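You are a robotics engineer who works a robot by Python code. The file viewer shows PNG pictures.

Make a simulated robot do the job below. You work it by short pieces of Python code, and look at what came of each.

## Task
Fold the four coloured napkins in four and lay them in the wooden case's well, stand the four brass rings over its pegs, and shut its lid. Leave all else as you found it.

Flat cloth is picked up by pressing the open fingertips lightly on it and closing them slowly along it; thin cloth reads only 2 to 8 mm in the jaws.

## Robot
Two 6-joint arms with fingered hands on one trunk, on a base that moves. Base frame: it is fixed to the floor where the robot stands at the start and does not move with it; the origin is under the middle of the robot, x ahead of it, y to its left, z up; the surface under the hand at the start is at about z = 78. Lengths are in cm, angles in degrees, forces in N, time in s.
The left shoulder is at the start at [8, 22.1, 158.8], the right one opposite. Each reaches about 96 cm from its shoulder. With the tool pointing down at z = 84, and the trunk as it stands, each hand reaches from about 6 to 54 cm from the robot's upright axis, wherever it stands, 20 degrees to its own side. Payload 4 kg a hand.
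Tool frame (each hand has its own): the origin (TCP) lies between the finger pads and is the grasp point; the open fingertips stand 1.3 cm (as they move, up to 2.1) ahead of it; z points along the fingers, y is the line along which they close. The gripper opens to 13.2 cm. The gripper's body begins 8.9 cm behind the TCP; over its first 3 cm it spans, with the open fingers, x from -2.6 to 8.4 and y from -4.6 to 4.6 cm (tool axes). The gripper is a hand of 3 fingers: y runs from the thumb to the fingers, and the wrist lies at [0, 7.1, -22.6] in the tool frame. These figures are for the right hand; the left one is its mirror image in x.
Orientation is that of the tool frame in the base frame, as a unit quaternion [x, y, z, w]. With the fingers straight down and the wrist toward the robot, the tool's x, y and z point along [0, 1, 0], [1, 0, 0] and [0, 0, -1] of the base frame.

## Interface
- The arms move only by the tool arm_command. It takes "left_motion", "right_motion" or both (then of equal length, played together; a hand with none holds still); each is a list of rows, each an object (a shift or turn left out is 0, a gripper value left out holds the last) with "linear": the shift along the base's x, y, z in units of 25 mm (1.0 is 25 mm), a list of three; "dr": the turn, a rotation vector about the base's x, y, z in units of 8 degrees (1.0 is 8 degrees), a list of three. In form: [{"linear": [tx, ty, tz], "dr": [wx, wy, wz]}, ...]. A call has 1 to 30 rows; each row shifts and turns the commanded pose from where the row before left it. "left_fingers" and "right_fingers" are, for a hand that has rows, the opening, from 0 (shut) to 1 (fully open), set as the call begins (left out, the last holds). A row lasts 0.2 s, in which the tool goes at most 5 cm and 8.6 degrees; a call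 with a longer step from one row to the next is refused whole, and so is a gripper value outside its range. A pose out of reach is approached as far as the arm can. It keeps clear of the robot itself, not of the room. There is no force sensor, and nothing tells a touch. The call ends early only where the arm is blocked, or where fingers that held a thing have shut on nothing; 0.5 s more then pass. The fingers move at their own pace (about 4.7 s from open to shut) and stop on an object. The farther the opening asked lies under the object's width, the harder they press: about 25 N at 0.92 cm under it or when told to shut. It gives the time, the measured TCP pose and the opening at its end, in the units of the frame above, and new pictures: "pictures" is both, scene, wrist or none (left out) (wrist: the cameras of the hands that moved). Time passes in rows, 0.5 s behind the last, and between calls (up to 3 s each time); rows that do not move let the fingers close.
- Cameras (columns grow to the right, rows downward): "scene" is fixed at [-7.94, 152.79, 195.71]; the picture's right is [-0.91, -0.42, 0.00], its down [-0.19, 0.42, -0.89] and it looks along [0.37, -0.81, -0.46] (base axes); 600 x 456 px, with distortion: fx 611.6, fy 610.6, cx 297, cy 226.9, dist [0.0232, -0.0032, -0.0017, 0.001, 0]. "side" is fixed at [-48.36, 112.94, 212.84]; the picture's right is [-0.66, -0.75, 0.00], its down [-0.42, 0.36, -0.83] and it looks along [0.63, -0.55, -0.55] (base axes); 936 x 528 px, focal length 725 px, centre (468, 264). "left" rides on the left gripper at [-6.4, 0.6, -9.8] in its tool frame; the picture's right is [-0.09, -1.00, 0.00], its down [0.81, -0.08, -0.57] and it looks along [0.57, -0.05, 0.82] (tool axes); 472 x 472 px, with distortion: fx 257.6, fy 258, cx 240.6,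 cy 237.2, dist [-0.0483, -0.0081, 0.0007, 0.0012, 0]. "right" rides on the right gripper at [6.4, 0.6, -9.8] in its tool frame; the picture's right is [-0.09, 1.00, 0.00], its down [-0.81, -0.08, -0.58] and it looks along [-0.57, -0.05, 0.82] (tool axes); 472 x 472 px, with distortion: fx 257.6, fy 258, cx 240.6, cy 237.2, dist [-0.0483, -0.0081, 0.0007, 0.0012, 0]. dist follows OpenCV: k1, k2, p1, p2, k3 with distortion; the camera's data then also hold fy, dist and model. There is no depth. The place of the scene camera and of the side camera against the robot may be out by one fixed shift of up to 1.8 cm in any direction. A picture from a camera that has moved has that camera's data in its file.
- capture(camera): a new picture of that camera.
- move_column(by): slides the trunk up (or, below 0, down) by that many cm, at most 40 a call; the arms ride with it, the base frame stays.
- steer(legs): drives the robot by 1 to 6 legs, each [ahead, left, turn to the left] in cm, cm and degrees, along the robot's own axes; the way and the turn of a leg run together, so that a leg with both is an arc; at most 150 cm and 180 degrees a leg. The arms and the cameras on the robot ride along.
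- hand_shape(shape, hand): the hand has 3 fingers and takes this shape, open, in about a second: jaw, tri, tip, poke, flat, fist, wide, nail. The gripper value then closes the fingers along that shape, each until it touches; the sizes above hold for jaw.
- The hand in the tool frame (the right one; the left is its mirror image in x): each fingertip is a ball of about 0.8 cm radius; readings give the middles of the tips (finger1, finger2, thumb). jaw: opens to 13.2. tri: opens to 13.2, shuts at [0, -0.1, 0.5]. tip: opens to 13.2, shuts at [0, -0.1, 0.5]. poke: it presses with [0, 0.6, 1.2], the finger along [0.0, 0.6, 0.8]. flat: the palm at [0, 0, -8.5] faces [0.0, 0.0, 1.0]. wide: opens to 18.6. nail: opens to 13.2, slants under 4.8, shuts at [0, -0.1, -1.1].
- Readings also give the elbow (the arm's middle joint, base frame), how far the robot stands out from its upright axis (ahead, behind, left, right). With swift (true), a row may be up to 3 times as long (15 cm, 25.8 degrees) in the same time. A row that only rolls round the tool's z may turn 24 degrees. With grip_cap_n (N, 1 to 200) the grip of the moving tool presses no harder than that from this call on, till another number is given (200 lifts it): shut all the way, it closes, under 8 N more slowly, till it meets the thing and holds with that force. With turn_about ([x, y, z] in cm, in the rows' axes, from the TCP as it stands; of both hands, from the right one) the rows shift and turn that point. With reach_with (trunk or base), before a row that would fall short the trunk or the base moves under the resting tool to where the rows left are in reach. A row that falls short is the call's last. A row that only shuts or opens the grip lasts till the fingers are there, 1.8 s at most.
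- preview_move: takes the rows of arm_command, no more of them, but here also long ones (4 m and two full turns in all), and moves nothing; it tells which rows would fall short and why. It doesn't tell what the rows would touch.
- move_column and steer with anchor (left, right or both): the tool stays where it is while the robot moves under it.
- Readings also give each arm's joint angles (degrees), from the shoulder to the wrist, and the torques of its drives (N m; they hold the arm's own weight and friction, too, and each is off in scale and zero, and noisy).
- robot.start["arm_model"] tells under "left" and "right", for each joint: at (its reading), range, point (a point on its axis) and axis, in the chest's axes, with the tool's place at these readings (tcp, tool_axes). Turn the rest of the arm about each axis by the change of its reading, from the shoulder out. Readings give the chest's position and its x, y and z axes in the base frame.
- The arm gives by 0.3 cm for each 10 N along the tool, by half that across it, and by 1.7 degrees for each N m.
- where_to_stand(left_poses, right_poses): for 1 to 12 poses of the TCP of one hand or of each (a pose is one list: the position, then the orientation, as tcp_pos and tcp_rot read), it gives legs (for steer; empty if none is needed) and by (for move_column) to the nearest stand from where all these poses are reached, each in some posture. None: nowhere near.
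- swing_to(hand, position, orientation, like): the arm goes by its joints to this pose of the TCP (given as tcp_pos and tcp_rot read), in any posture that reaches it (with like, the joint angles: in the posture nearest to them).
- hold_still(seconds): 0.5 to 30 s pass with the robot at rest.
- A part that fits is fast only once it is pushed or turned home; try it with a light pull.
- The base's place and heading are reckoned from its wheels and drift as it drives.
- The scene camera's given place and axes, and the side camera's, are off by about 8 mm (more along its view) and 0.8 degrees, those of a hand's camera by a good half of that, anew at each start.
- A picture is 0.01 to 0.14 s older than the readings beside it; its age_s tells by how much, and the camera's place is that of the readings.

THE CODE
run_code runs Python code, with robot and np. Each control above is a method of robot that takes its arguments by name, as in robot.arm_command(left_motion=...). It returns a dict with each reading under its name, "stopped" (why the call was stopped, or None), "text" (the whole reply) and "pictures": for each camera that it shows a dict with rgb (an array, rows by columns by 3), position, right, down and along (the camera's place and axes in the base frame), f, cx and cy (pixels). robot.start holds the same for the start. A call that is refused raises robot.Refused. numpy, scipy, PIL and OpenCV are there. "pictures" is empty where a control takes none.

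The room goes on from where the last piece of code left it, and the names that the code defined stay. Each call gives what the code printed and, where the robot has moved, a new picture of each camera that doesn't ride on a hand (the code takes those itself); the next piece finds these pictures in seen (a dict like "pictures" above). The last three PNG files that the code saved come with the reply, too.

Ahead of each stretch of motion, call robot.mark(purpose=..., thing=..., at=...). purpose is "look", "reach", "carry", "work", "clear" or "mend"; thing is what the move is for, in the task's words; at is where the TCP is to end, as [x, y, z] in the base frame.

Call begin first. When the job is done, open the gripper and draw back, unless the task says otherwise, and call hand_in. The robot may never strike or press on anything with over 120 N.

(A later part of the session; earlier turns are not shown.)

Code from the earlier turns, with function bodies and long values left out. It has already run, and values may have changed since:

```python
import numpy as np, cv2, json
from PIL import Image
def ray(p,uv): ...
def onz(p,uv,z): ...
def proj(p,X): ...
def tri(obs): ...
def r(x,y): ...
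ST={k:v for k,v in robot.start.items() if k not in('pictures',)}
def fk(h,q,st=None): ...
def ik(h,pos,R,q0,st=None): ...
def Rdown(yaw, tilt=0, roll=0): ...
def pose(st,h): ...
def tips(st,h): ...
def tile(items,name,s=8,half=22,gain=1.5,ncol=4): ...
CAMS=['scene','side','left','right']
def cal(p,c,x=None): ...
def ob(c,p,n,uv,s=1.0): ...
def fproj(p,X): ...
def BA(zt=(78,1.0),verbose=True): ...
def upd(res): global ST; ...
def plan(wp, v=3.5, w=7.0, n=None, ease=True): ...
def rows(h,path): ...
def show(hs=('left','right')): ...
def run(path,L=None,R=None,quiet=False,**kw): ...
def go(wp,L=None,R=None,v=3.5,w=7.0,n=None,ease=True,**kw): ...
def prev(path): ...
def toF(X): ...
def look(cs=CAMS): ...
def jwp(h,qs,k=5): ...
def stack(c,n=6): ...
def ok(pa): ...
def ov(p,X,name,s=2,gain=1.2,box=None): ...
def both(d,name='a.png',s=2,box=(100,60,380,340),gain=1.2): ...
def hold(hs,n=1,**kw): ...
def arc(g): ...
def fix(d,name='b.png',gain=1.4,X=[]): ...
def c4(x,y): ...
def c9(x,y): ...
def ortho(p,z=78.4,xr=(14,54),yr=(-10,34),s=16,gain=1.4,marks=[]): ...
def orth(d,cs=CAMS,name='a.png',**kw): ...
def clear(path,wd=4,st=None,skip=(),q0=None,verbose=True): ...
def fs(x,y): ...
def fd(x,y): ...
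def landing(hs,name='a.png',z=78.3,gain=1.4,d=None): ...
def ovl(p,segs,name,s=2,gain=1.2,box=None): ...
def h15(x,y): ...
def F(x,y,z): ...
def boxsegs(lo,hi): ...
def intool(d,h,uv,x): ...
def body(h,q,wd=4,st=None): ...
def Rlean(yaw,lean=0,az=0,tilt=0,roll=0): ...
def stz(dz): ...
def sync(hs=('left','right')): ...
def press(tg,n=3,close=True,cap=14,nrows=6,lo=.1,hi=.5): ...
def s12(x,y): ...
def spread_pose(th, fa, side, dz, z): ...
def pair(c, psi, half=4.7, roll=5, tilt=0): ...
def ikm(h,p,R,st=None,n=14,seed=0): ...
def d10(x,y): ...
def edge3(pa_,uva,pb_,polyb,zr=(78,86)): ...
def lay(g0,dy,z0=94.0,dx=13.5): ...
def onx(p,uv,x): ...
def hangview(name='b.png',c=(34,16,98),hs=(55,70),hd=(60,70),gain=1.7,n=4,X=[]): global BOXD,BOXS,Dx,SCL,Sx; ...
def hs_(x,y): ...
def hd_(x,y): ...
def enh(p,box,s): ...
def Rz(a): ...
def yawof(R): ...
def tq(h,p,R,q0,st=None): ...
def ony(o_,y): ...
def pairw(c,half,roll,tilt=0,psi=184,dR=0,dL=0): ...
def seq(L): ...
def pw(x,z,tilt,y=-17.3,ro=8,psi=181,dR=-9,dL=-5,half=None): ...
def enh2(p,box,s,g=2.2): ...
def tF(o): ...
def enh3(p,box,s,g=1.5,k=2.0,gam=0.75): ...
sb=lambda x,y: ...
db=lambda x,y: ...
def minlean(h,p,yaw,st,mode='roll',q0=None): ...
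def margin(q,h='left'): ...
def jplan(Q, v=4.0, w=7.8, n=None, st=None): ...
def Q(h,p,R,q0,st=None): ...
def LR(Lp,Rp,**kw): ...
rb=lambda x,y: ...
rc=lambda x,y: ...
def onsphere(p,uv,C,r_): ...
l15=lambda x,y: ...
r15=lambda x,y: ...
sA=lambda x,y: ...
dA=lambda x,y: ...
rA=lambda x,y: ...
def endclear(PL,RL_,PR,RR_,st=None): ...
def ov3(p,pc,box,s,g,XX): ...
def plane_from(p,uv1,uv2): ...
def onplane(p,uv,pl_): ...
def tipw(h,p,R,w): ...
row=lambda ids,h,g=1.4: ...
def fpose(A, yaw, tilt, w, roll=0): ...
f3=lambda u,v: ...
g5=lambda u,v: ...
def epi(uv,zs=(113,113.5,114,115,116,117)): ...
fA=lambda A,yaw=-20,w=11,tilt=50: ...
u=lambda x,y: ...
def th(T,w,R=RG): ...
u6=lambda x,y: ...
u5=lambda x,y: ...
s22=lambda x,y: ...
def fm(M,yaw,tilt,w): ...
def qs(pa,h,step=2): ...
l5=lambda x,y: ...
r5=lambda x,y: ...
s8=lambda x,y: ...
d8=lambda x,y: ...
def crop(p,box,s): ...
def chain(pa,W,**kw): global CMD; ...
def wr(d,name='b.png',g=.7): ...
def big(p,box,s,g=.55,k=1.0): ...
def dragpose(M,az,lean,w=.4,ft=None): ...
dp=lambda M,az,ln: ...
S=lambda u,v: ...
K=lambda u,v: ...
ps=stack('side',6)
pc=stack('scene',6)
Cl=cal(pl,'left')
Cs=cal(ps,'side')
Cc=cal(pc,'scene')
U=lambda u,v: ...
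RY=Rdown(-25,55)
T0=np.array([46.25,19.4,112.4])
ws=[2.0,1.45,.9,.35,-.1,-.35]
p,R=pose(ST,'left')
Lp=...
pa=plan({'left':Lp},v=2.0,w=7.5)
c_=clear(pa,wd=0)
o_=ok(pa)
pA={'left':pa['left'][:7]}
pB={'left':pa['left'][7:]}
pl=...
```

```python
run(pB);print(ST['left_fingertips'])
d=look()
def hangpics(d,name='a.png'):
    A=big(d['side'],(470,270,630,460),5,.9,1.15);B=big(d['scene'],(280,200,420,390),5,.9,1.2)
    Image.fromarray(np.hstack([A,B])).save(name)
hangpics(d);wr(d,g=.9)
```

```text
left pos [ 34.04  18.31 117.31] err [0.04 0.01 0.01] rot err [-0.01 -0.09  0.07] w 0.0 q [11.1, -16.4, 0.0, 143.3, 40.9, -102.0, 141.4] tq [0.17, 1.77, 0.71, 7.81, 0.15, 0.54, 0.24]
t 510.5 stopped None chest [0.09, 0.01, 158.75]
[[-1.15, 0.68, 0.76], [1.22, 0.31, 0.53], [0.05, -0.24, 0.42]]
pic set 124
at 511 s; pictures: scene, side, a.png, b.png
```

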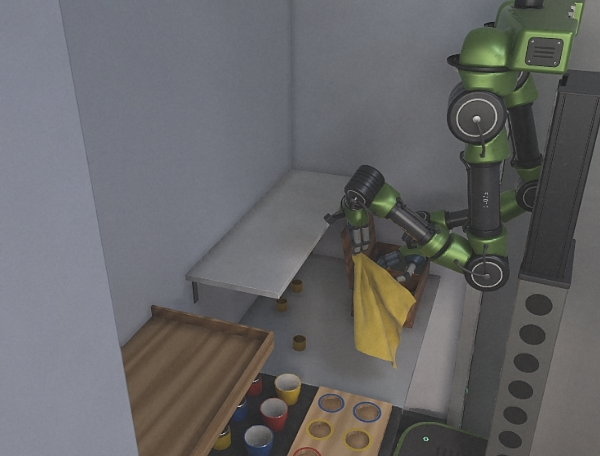

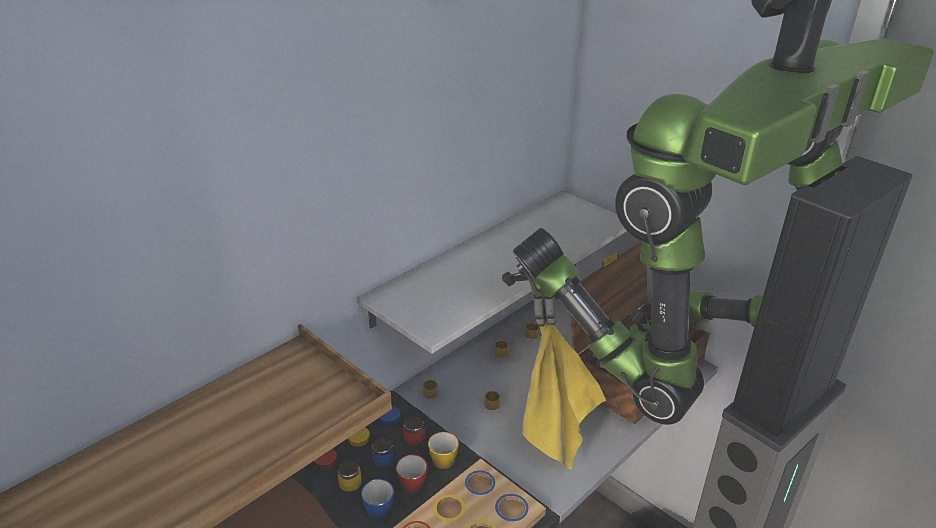

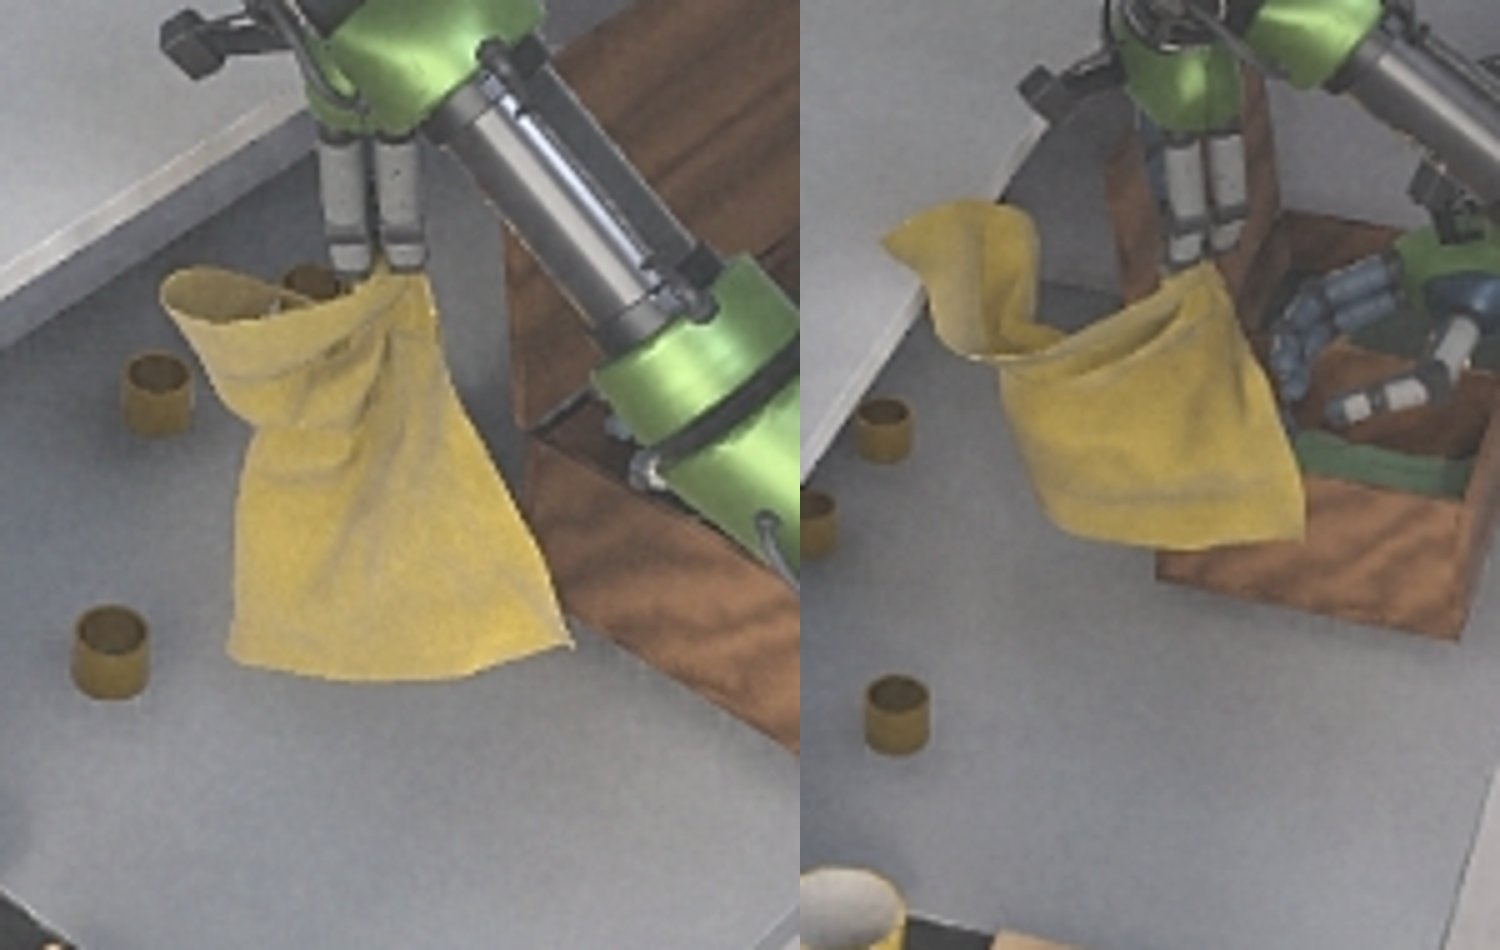

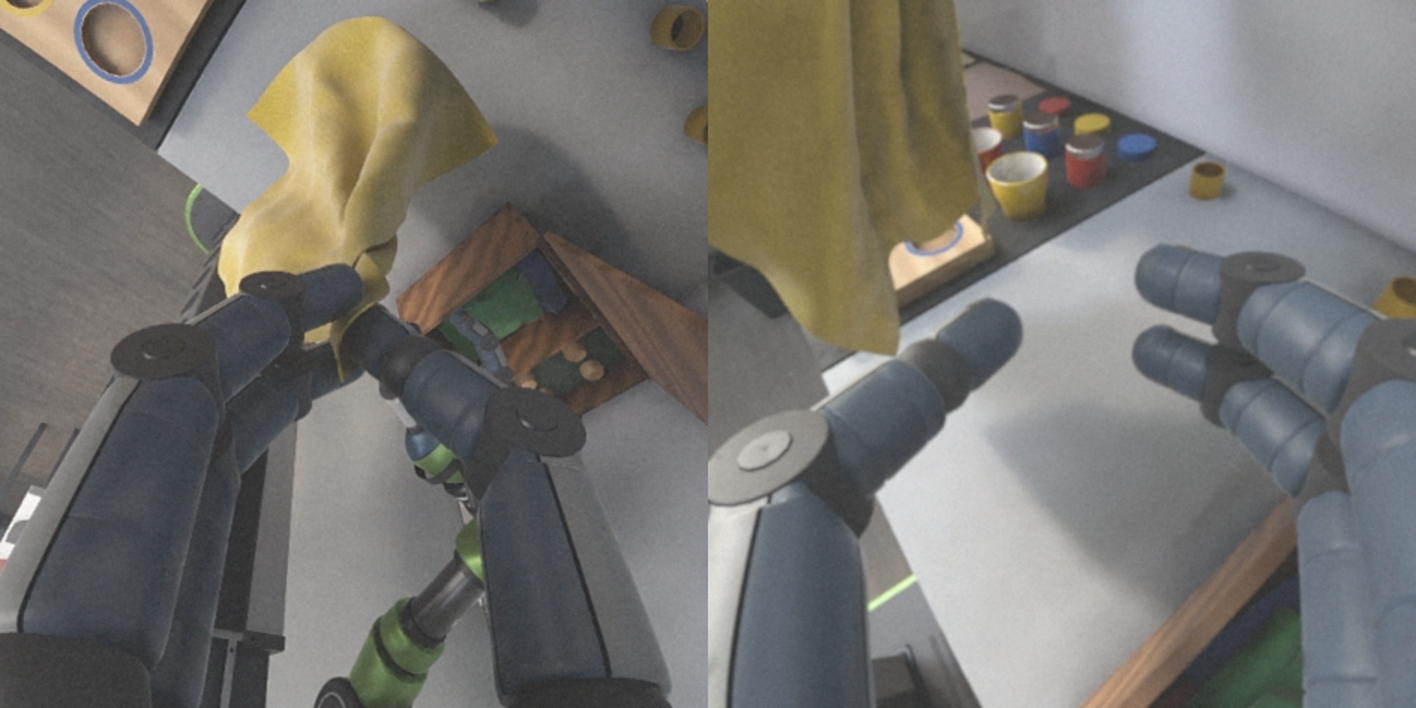

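```python
d=look();d2=look()
print({c:float(np.abs(d[c]['rgb'].astype(float)-d2[c]['rgb']).mean().round(2)) for c in CAMS})
hangpics(d2);wr(d2,g=.9)
```

```text
pic set 125
pic set 126
{'scene': 1.56, 'side': 1.83, 'left': 3.27, 'right': 11.48}
at 515 s; pictures: a.png, b.png
```

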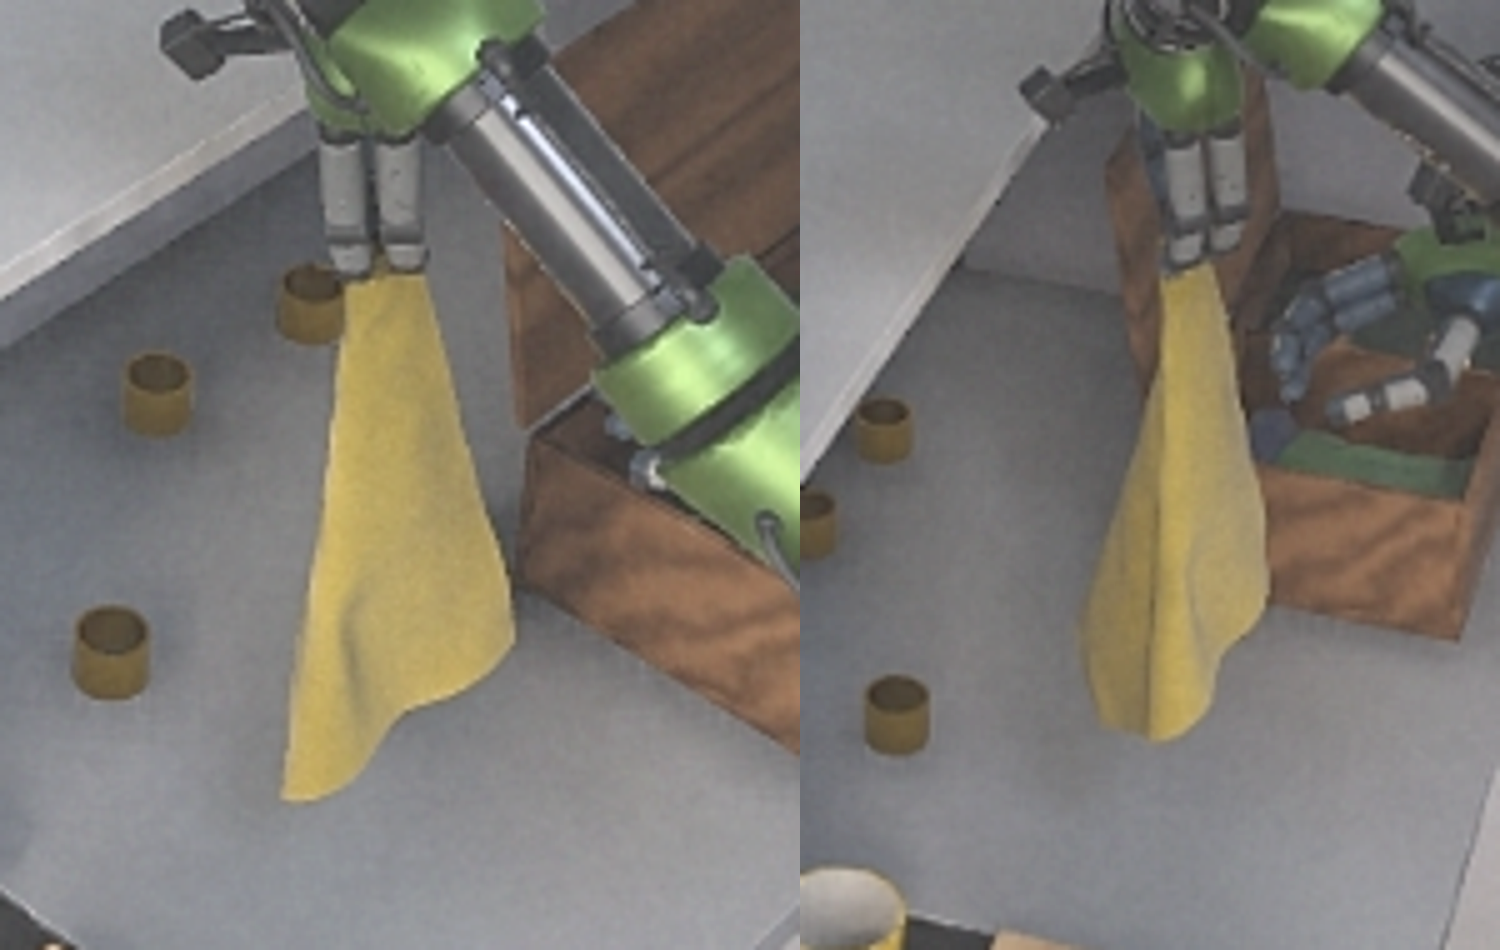

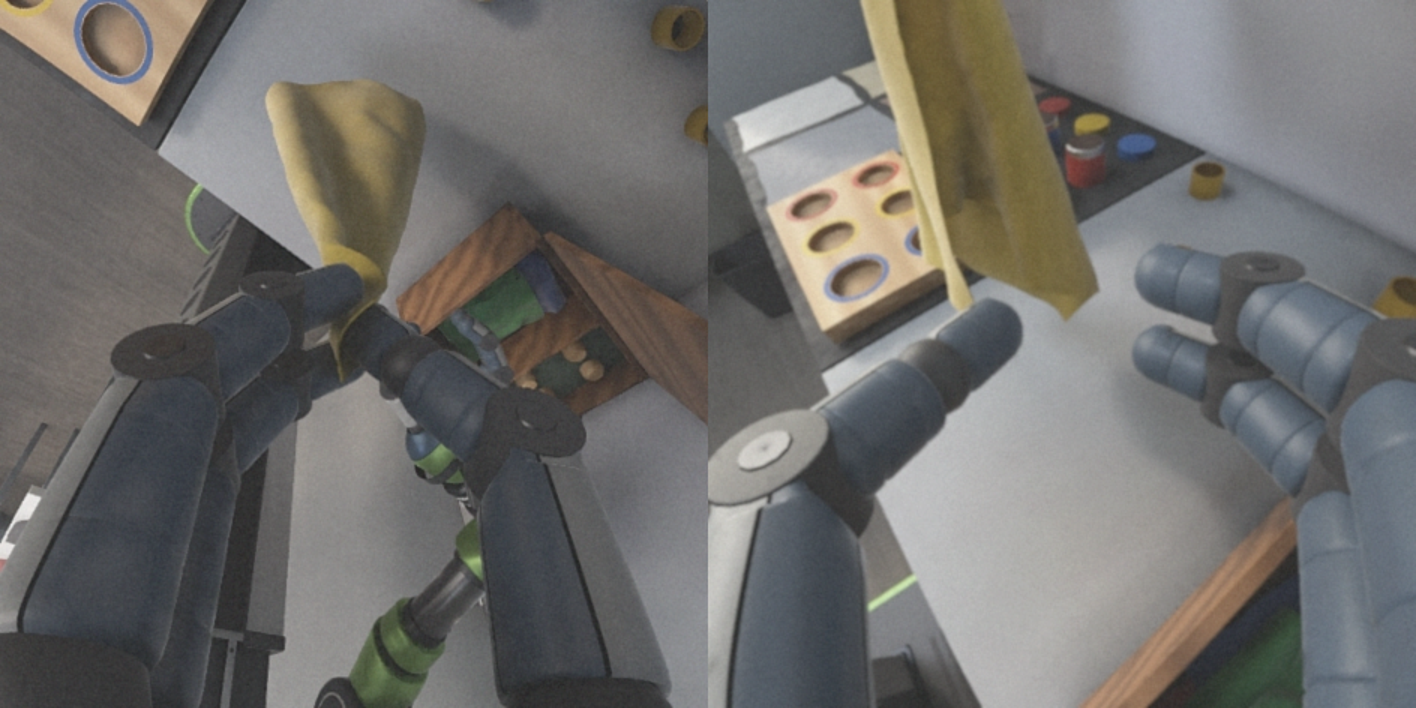

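```python
def ymask(p):
    a=p['rgb'].astype(int);return (a[...,0]-a[...,2]>35)&(a[...,1]-a[...,2]>30)
prev=None
for i in range(40):
    r=robot.capture(camera='right');p=r['pictures']['right'];m=ymask(p)[:230,:330]
    cx=np.argwhere(m)[:,1].mean()
    print(round(float(cx),1),end=' ')
print(r.get('time'))
d=look();hangpics(d);wr(d,g=.9)
```

```text
168.8 168.5 167.8 169.4 168.4 170.5 170.1 170.4 171.6 171.5 172.0 171.4 172.0 171.6 172.3 170.5 170.4 170.5 171.6 171.9 171.1 171.2 171.6 171.0 170.7 171.0 171.0 171.0 171.0 172.6 171.7 170.8 171.2 172.5 170.9 170.6 171.1 171.5 171.2 170.6 None
pic set 127
at 519 s; pictures: a.png, b.png
```

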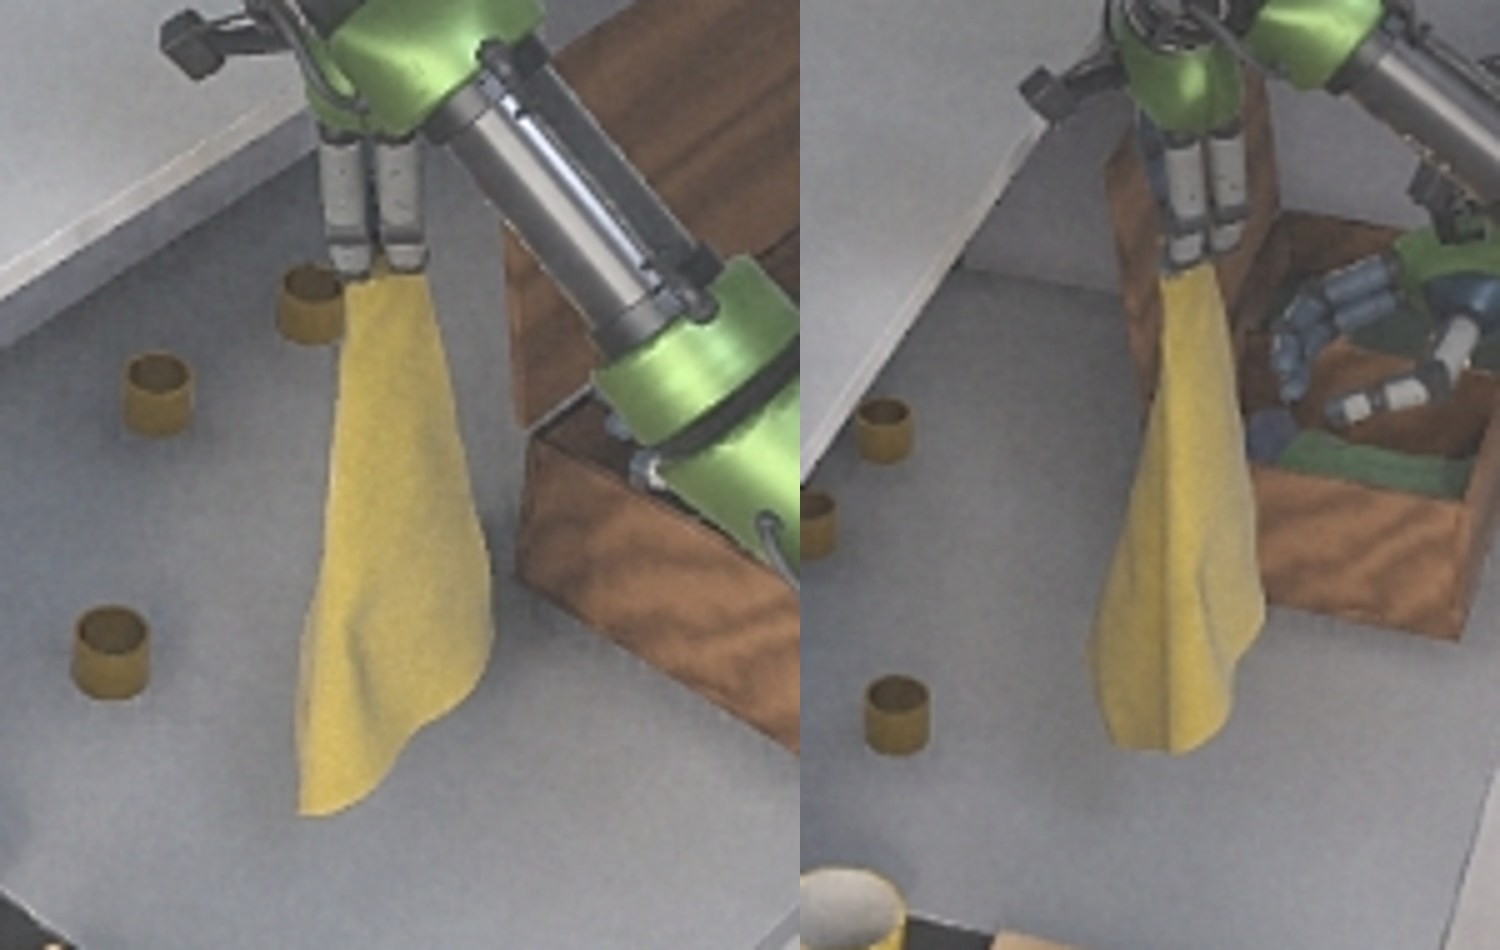

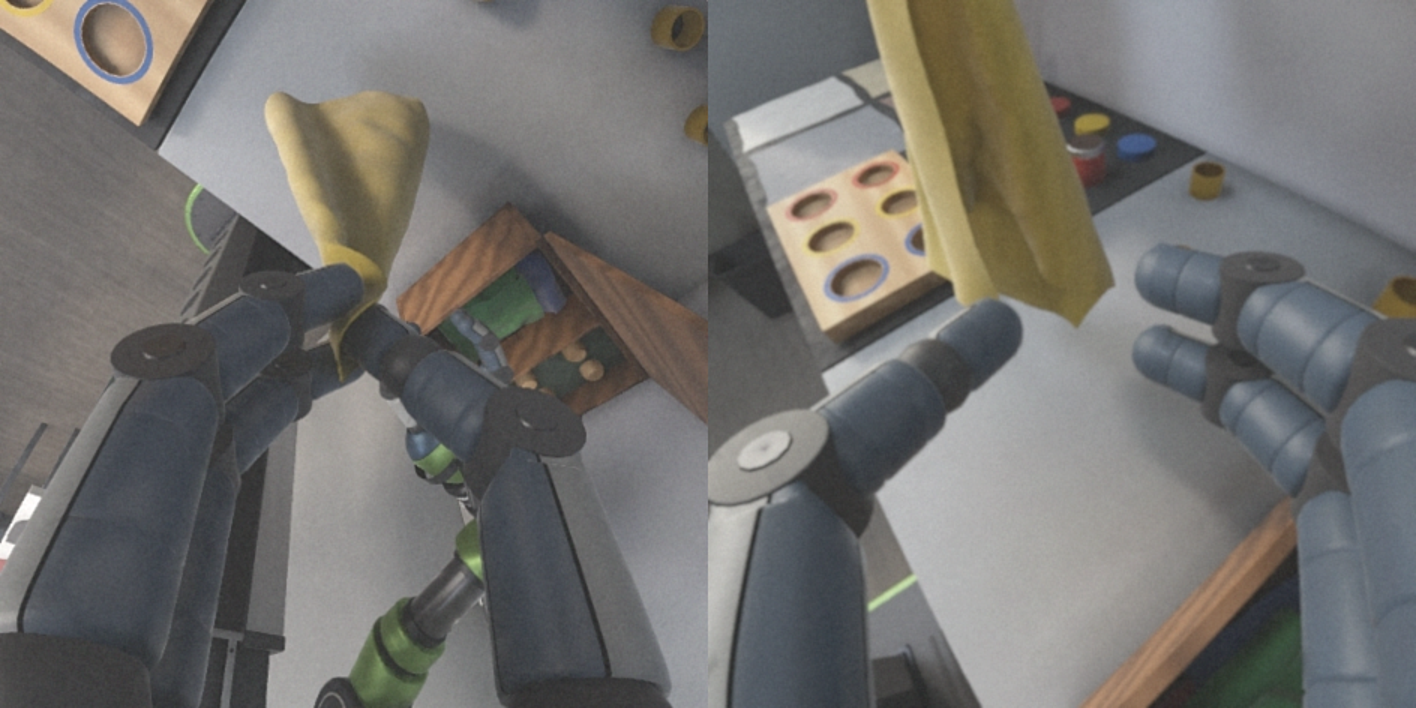

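```python
pr=stack('right',10);pl=stack('left',10);ps=stack('side',6);pc=stack('scene',6)
Image.fromarray(big(pr,(80,0,320,240),6,.9,1.5)).save('c.png')
Image.fromarray(big(pl,(150,40,310,270),6,1,1.3)).save('d.png')
Cl=cal(pl,'left');Cs=cal(ps,'side');Cc=cal(pc,'scene');Cr=cal(pr,'right')
TL,RL=pose(ST,'left');print(TL,RL,Cr['position'])
```

```text
[ 34.04  18.31 117.31] [[-0.74 -0.67 -0.05]
 [-0.66  0.74 -0.13]
 [ 0.12 -0.07 -0.99]] [ 27.49  -2.71 107.98]
at 519 s; pictures: c.png, d.png
```

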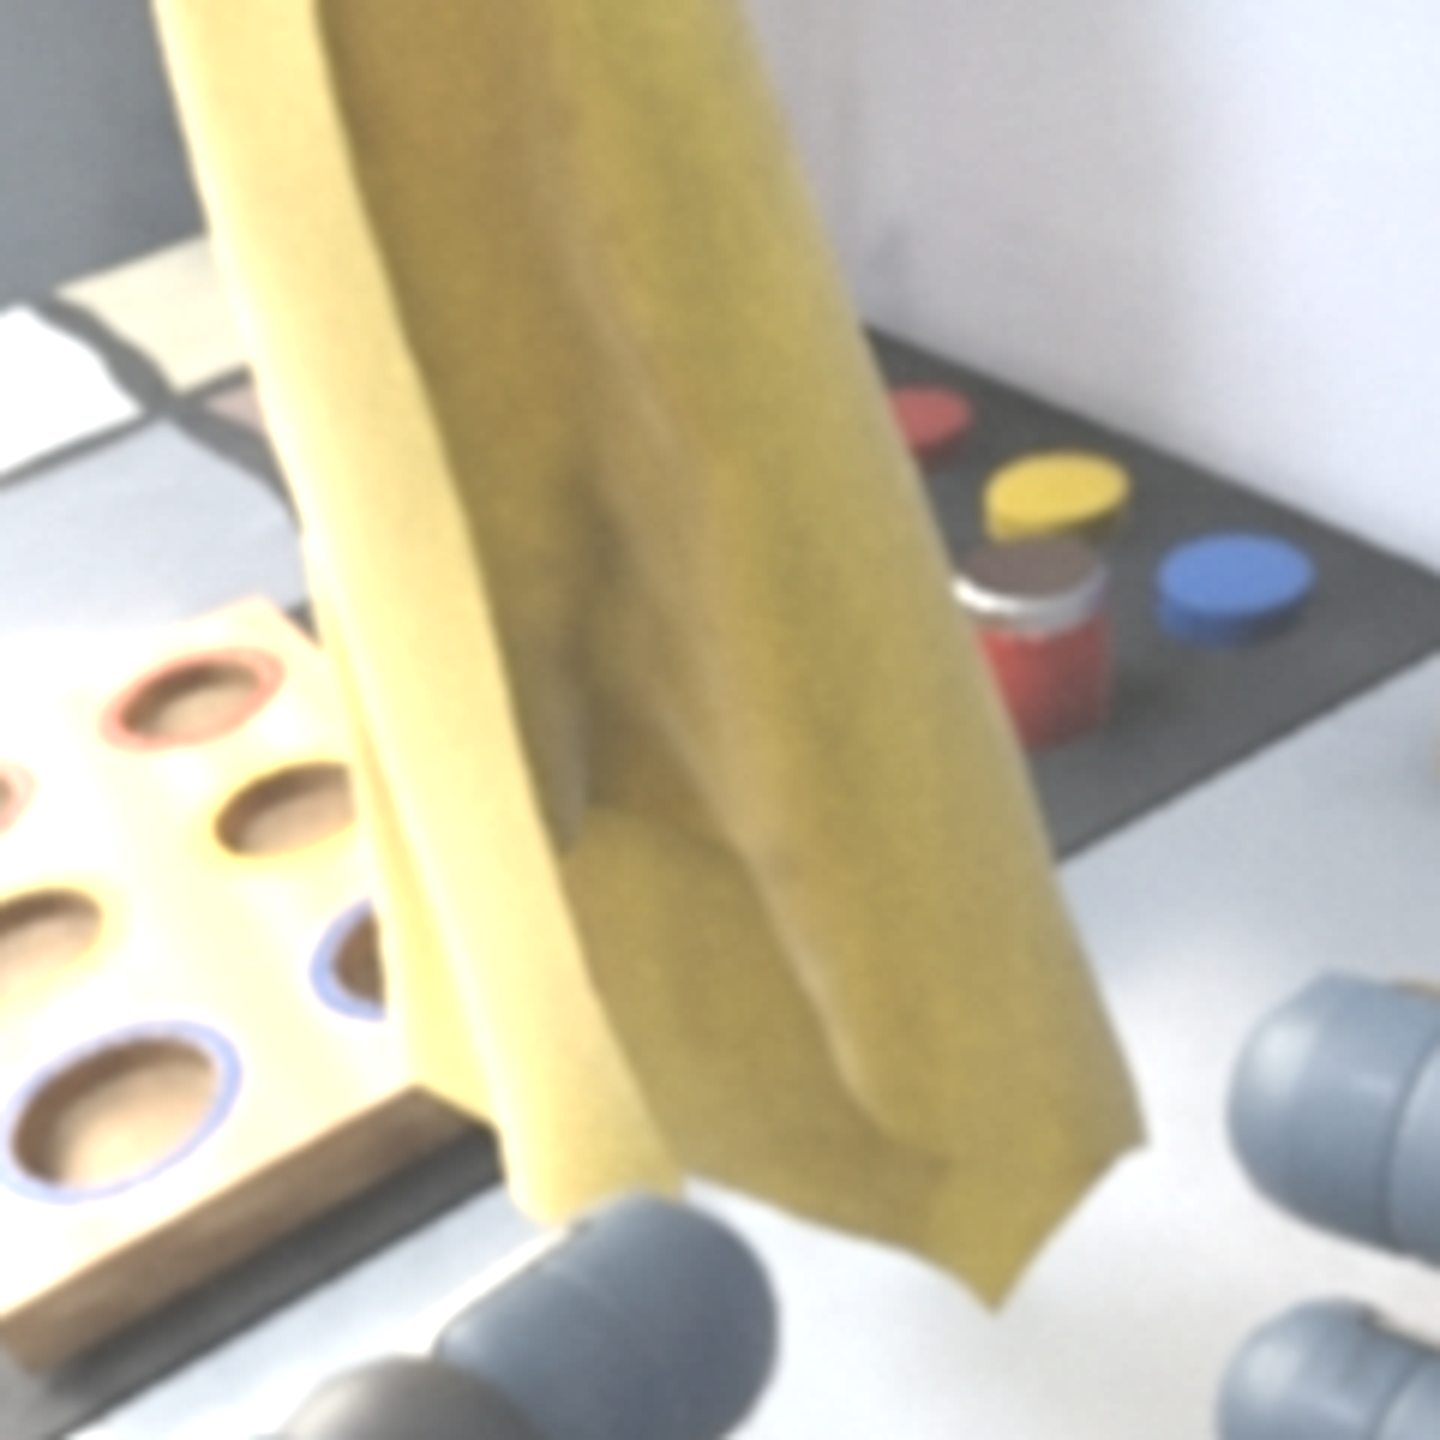

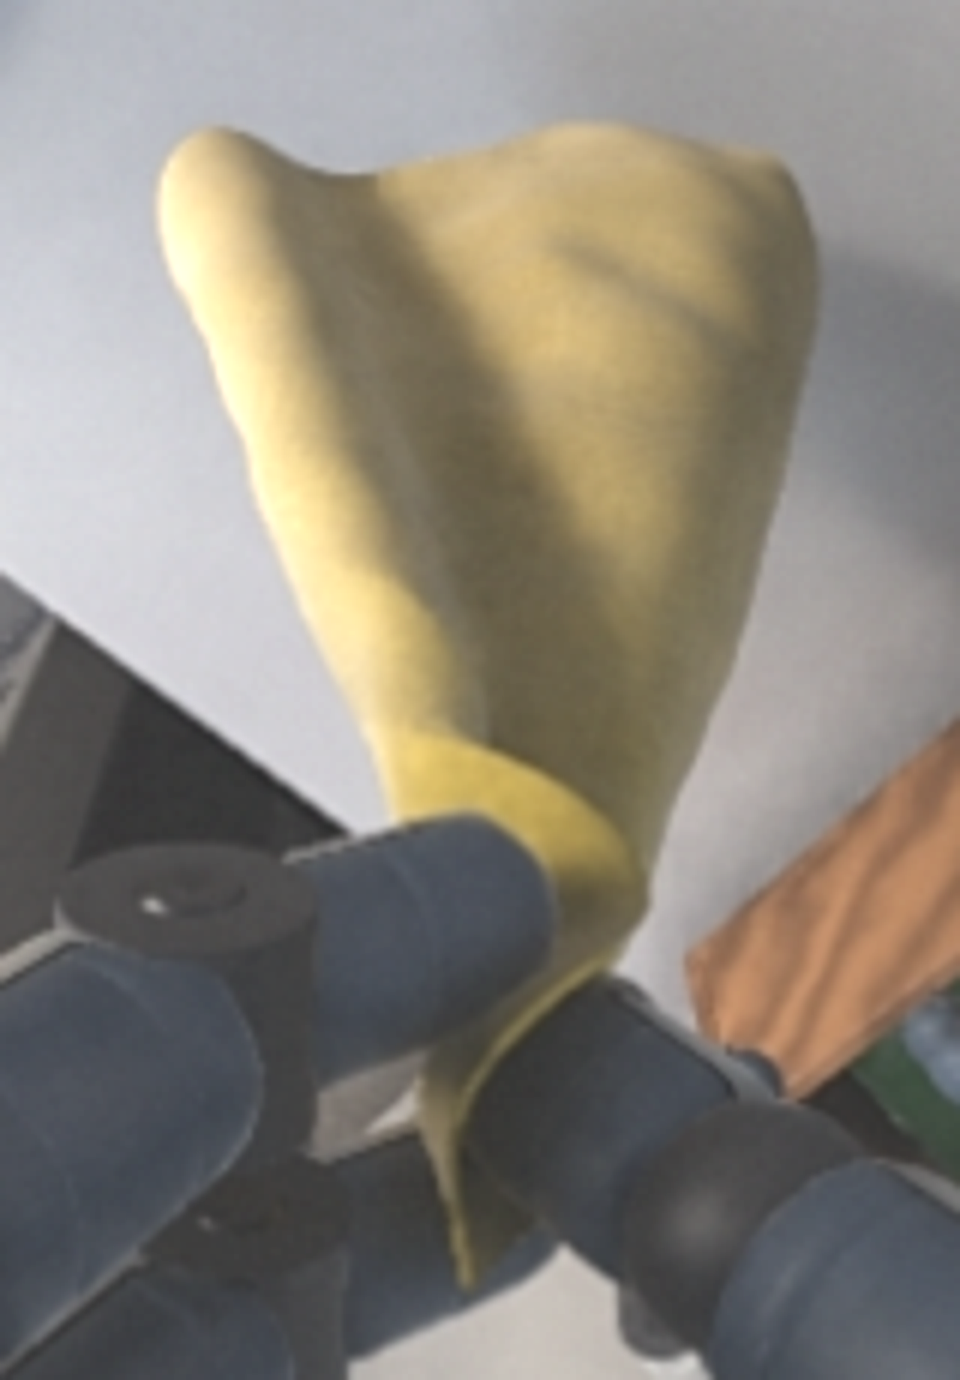

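```python
U=lambda u,v:(80+u/6-.5,v/6-.5)
PL=TL+RL@np.array([-.5,0,.5])
def sph(uv,r_,C=None,cam=None):
    o,v=ray(cam or Cr,uv);C=PL if C is None else C
    b=(o-C)@v;dsc=b*b-((o-C)@(o-C)-r_*r_);return o+v*(-b+np.sqrt(dsc))
for nm,uv,rs in [('A?',(686,1190),(24,24.8,25.5)),('botedge',(545,1228),(24.5,25,25.6)),('sil',(510,1185),(25,25.5,26)),('C2',(995,1315),(24.8,30,34)),('C2b',(1145,1145),(25.5,28,32))]:
    print(nm,[sph(U(*uv),r_).round(1) for r_ in rs])
S=lambda u,v:(470+u/5-.5,270+v/5-.5);K=lambda u,v:(280+(u-800)/5-.5,200+v/5-.5)
print('bottom',tri([(Cs,S(302,815)),(Cc,K(1170,752))]))
print('right sil',tri([(Cs,S(492,650)),(Cc,K(1263,620))]))
print('far',tri([(Cc,K(1112,745)),(Cr,U(995,1315))]),tri([(Cc,K(1090,660)),(Cr,U(1145,1145))]))
for X in (sph(U(686,1190),24.8),sph(U(545,1228),25),sph(U(510,1185),25.5)):
    print('side',(np.array(proj(Cs,X)).ravel()-[470,270])*5,'scene',(np.array(proj(Cc,X)).ravel()-[280,200])*5+[800,0],'left',proj(Cl,X))
```

```text
A? [array([30.8, 10.7, 94.4]), array([31.2, 11.9, 93.1]), array([31.4, 12.9, 92.1])]
botedge [array([29.2, 11.8, 93.8]), array([29.3, 12.6, 93. ]), array([29.4, 13.5, 92.2])]
sil [array([29.3, 14. , 92.7]), array([29.4, 14.7, 92.1]), array([29.4, 15.4, 91.4])]
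C2 [array([32.3,  6. , 95.5]), array([35.4, 11.4, 87.6]), array([37.2, 14.6, 83.1])]
C2b [array([36.3,  8.6, 93.4]), array([38.3, 11.2, 90. ]), array([40.9, 14.5, 85.7])]
bottom (array([31.96, 23.05, 87.46]), [0.14, 0.14])
right sil (array([31.09, 11.02, 89.73]), [0.84, 0.84])
far (array([37.91, 16.03, 81.02]), [0.05, 0.05]) (array([40.4 , 14.41, 85.67]), [0.46, 0.46])
side [483.8  621.77] scene [1251.14  565.12] left [[246.54 146.4 ]]
side [503.29 649.86] scene [1278.29  579.88] left [[233.07 152.02]]
side [470.54 684.74] scene [1265.15  613.32] left [[222.28 137.96]]
at 519 s; pictures: none, as the robot has not moved
```

```python
qL=np.array(ST['left_joint angles']);qR=np.array(ST['right_joint angles'])
for p,R in [((36.5,16,116.6),Rlean(105,12,-20)),((37,15.5,116.5),Rlean(92,18,-5)),((37,15.5,116.5),Rlean(85,20,-5))]:
    print(Q('left',p,R,qL).round(0))
for az,ln in [(70,65),(82,65),(90,62),(82,55),(95,58)]:
    for p in [(30,4,97),(31,13,94.3)]:
        print(az,ln,p,Q('right',p,Rlean(az-90,ln,az),qR).round(0))
Lp=[((36,16.5,116.9),Rlean(110,10,-40)),((37,15.5,116.6),Rlean(90,19,-5))]
Rp=[((30.3,3,98.8),Rlean(-22,68,68)),((29.8,3.8,97.4),Rlean(-8,64,82))]
pa=LR(Lp,Rp,v=2,w=4.5)
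print(clear(pa,wd={'left':0,'right':3.4}),ok(pa))
```

```text
[   6.  -18.    0.  142.   46. -100.  113.]
[   3.  -19.    0.  142.   44. -102.  100.]
[   3.  -19.    0.  142.   44. -105.   93.]
70 65 (30, 4, 97) [-12. -19.   0.  88.  68. -93.  -6.]
70 65 (31, 13, 94.3) [-31. -11.   0.  77.  75. -75.  -4.]
82 65 (30, 4, 97) [ -11.  -12.    0.   83.   63. -105.  -10.]
82 65 (31, 13, 94.3) [-27.  -4.   0.  71.  70. -89.  -8.]
90 62 (30, 4, 97) [ -12.   -8.    0.   82.   59. -111.  -10.]
90 62 (31, 13, 94.3) [-27.  -0.   0.  68.  64. -97.  -8.]
82 55 (30, 4, 97) [ -15.  -13.    0.   90.   58. -104.    2.]
82 55 (31, 13, 94.3) [-30.  -5.   0.  78.  63. -89.   5.]
IK! right (30, 4, 97) 0.0 [ -14.   -6.    0.   82.   55. -115.   -8.]
95 58 (30, 4, 97) [ -14.   -6.    0.   82.   55. -115.   -8.]
95 58 (31, 13, 94.3) [ -28.    2.    0.   68.   60. -101.   -6.]
left 14 rows ikerr 0.0 qend [   3.  -19.    0.  142.   44. -102.   98.] maxdq 4.0 {}
right 14 rows ikerr 0.0 qend [ -11.  -13.    0.   85.   63. -105.   -8.] maxdq 2.0 {}
between arms (17.1, 'tb', 'cam', 13)
7.2217028001571455 True
at 519 s; pictures: scene, side
```

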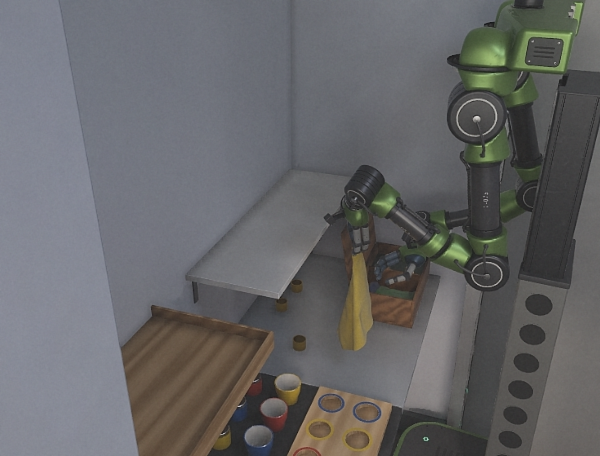

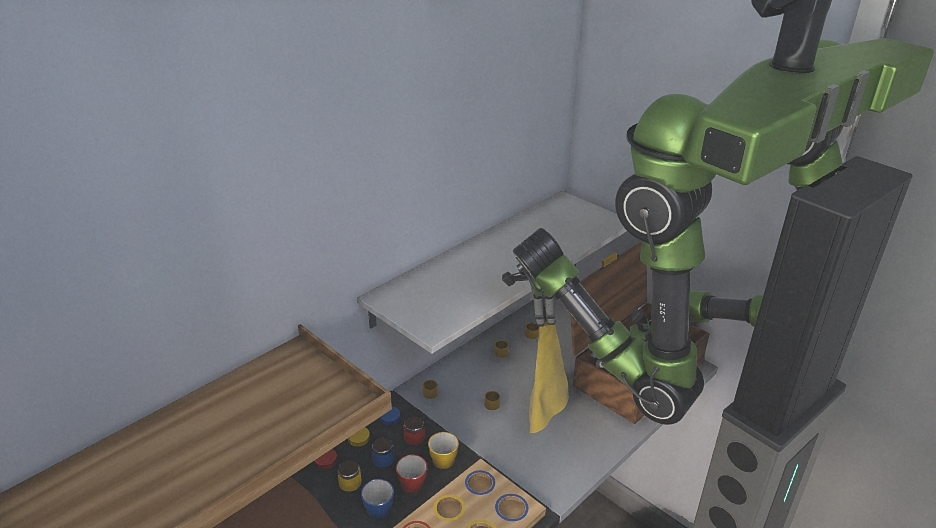

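```python
Rp=[((30.3,3,98.6),Rlean(-22,67,68)),((29.8,4.2,96.8),Rlean(-8,62,82))]
pa=LR(Lp,Rp,v=2,w=4.5)
print(clear(pa,wd={'left':0,'right':3.4},verbose=False),ok(pa))
robot.mark(purpose='reach',thing='yellow napkin',at=[31,13,94.5])
run(pa,R=3.4);print(ST['left_fingertips'])
```

```text
7.131366981758478 True
left pos [ 37.01  15.46 116.55] err [ 0.01 -0.04 -0.05] rot err [-0.07  0.29 -0.02] w 0.0 q [2.9, -19.5, 0.0, 142.8, 43.9, -102.3, 98.1] tq [-0.08, 1.23, 0.54, 8.15, 0.22, 0.37, 0.01]
right pos [29.87  4.32 96.92] err [0.07 0.12 0.12] rot err [-0.2   0.1   0.29] w 3.38 q [-12.4, -13.1, 0.0, 85.8, 62.0, -104.4, -6.2] tq [0.76, 3.07, -0.6, 7.38, 0.99, -0.39, -0.14]
t 521.8 stopped None chest [0.15, 0.01, 158.75]
[[-1.17, 0.53, 0.68], [1.12, 0.43, 0.6], [0.05, -0.24, 0.42]]
at 522 s; pictures: scene, side
```

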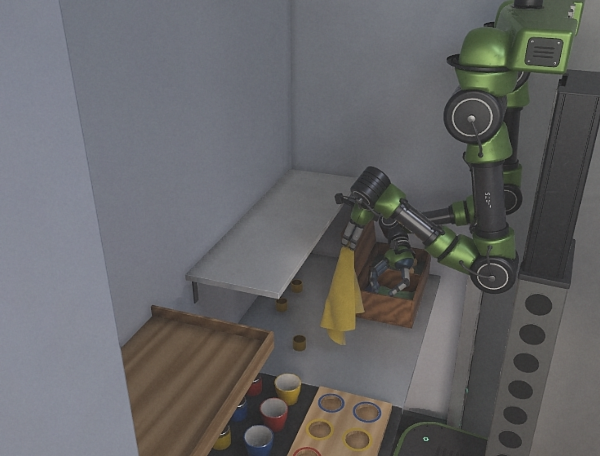

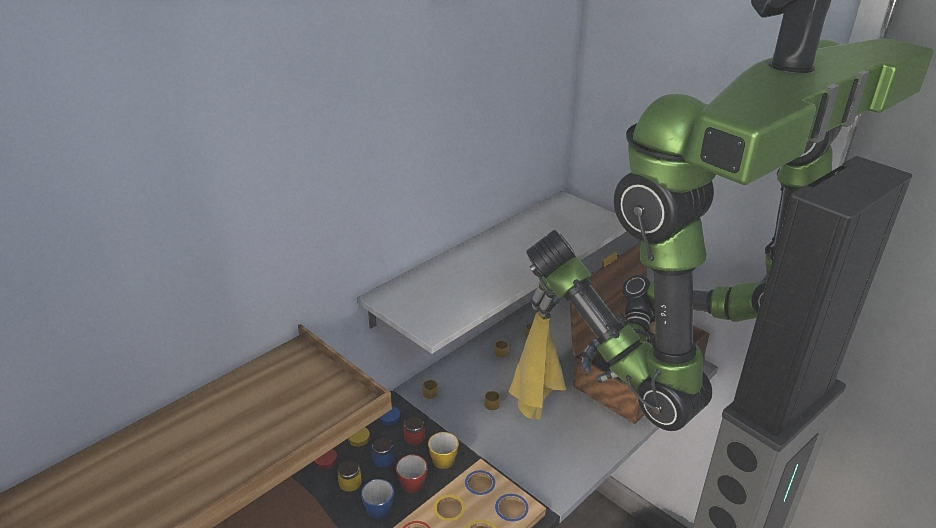

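```python
for i in range(15): robot.capture(camera='scene')
pr=stack('right',8);pl=stack('left',6);ps=stack('side',6);pc=stack('scene',6)
Cl=cal(pl,'left');Cs=cal(ps,'side');Cc=cal(pc,'scene');Cr=cal(pr,'right')
Image.fromarray(big(pr,(100,0,380,280),5,1,1.3)).save('c.png')
hangpics({'side':ps,'scene':pc})
Image.fromarray(big(pl,(120,20,320,270),5,1,1.2)).save('d.png')
TL,RL=pose(ST,'left');PL=TL+RL@np.array([-.5,0,.5])
```

```text
at 522 s; pictures: c.png, a.png, d.png
```

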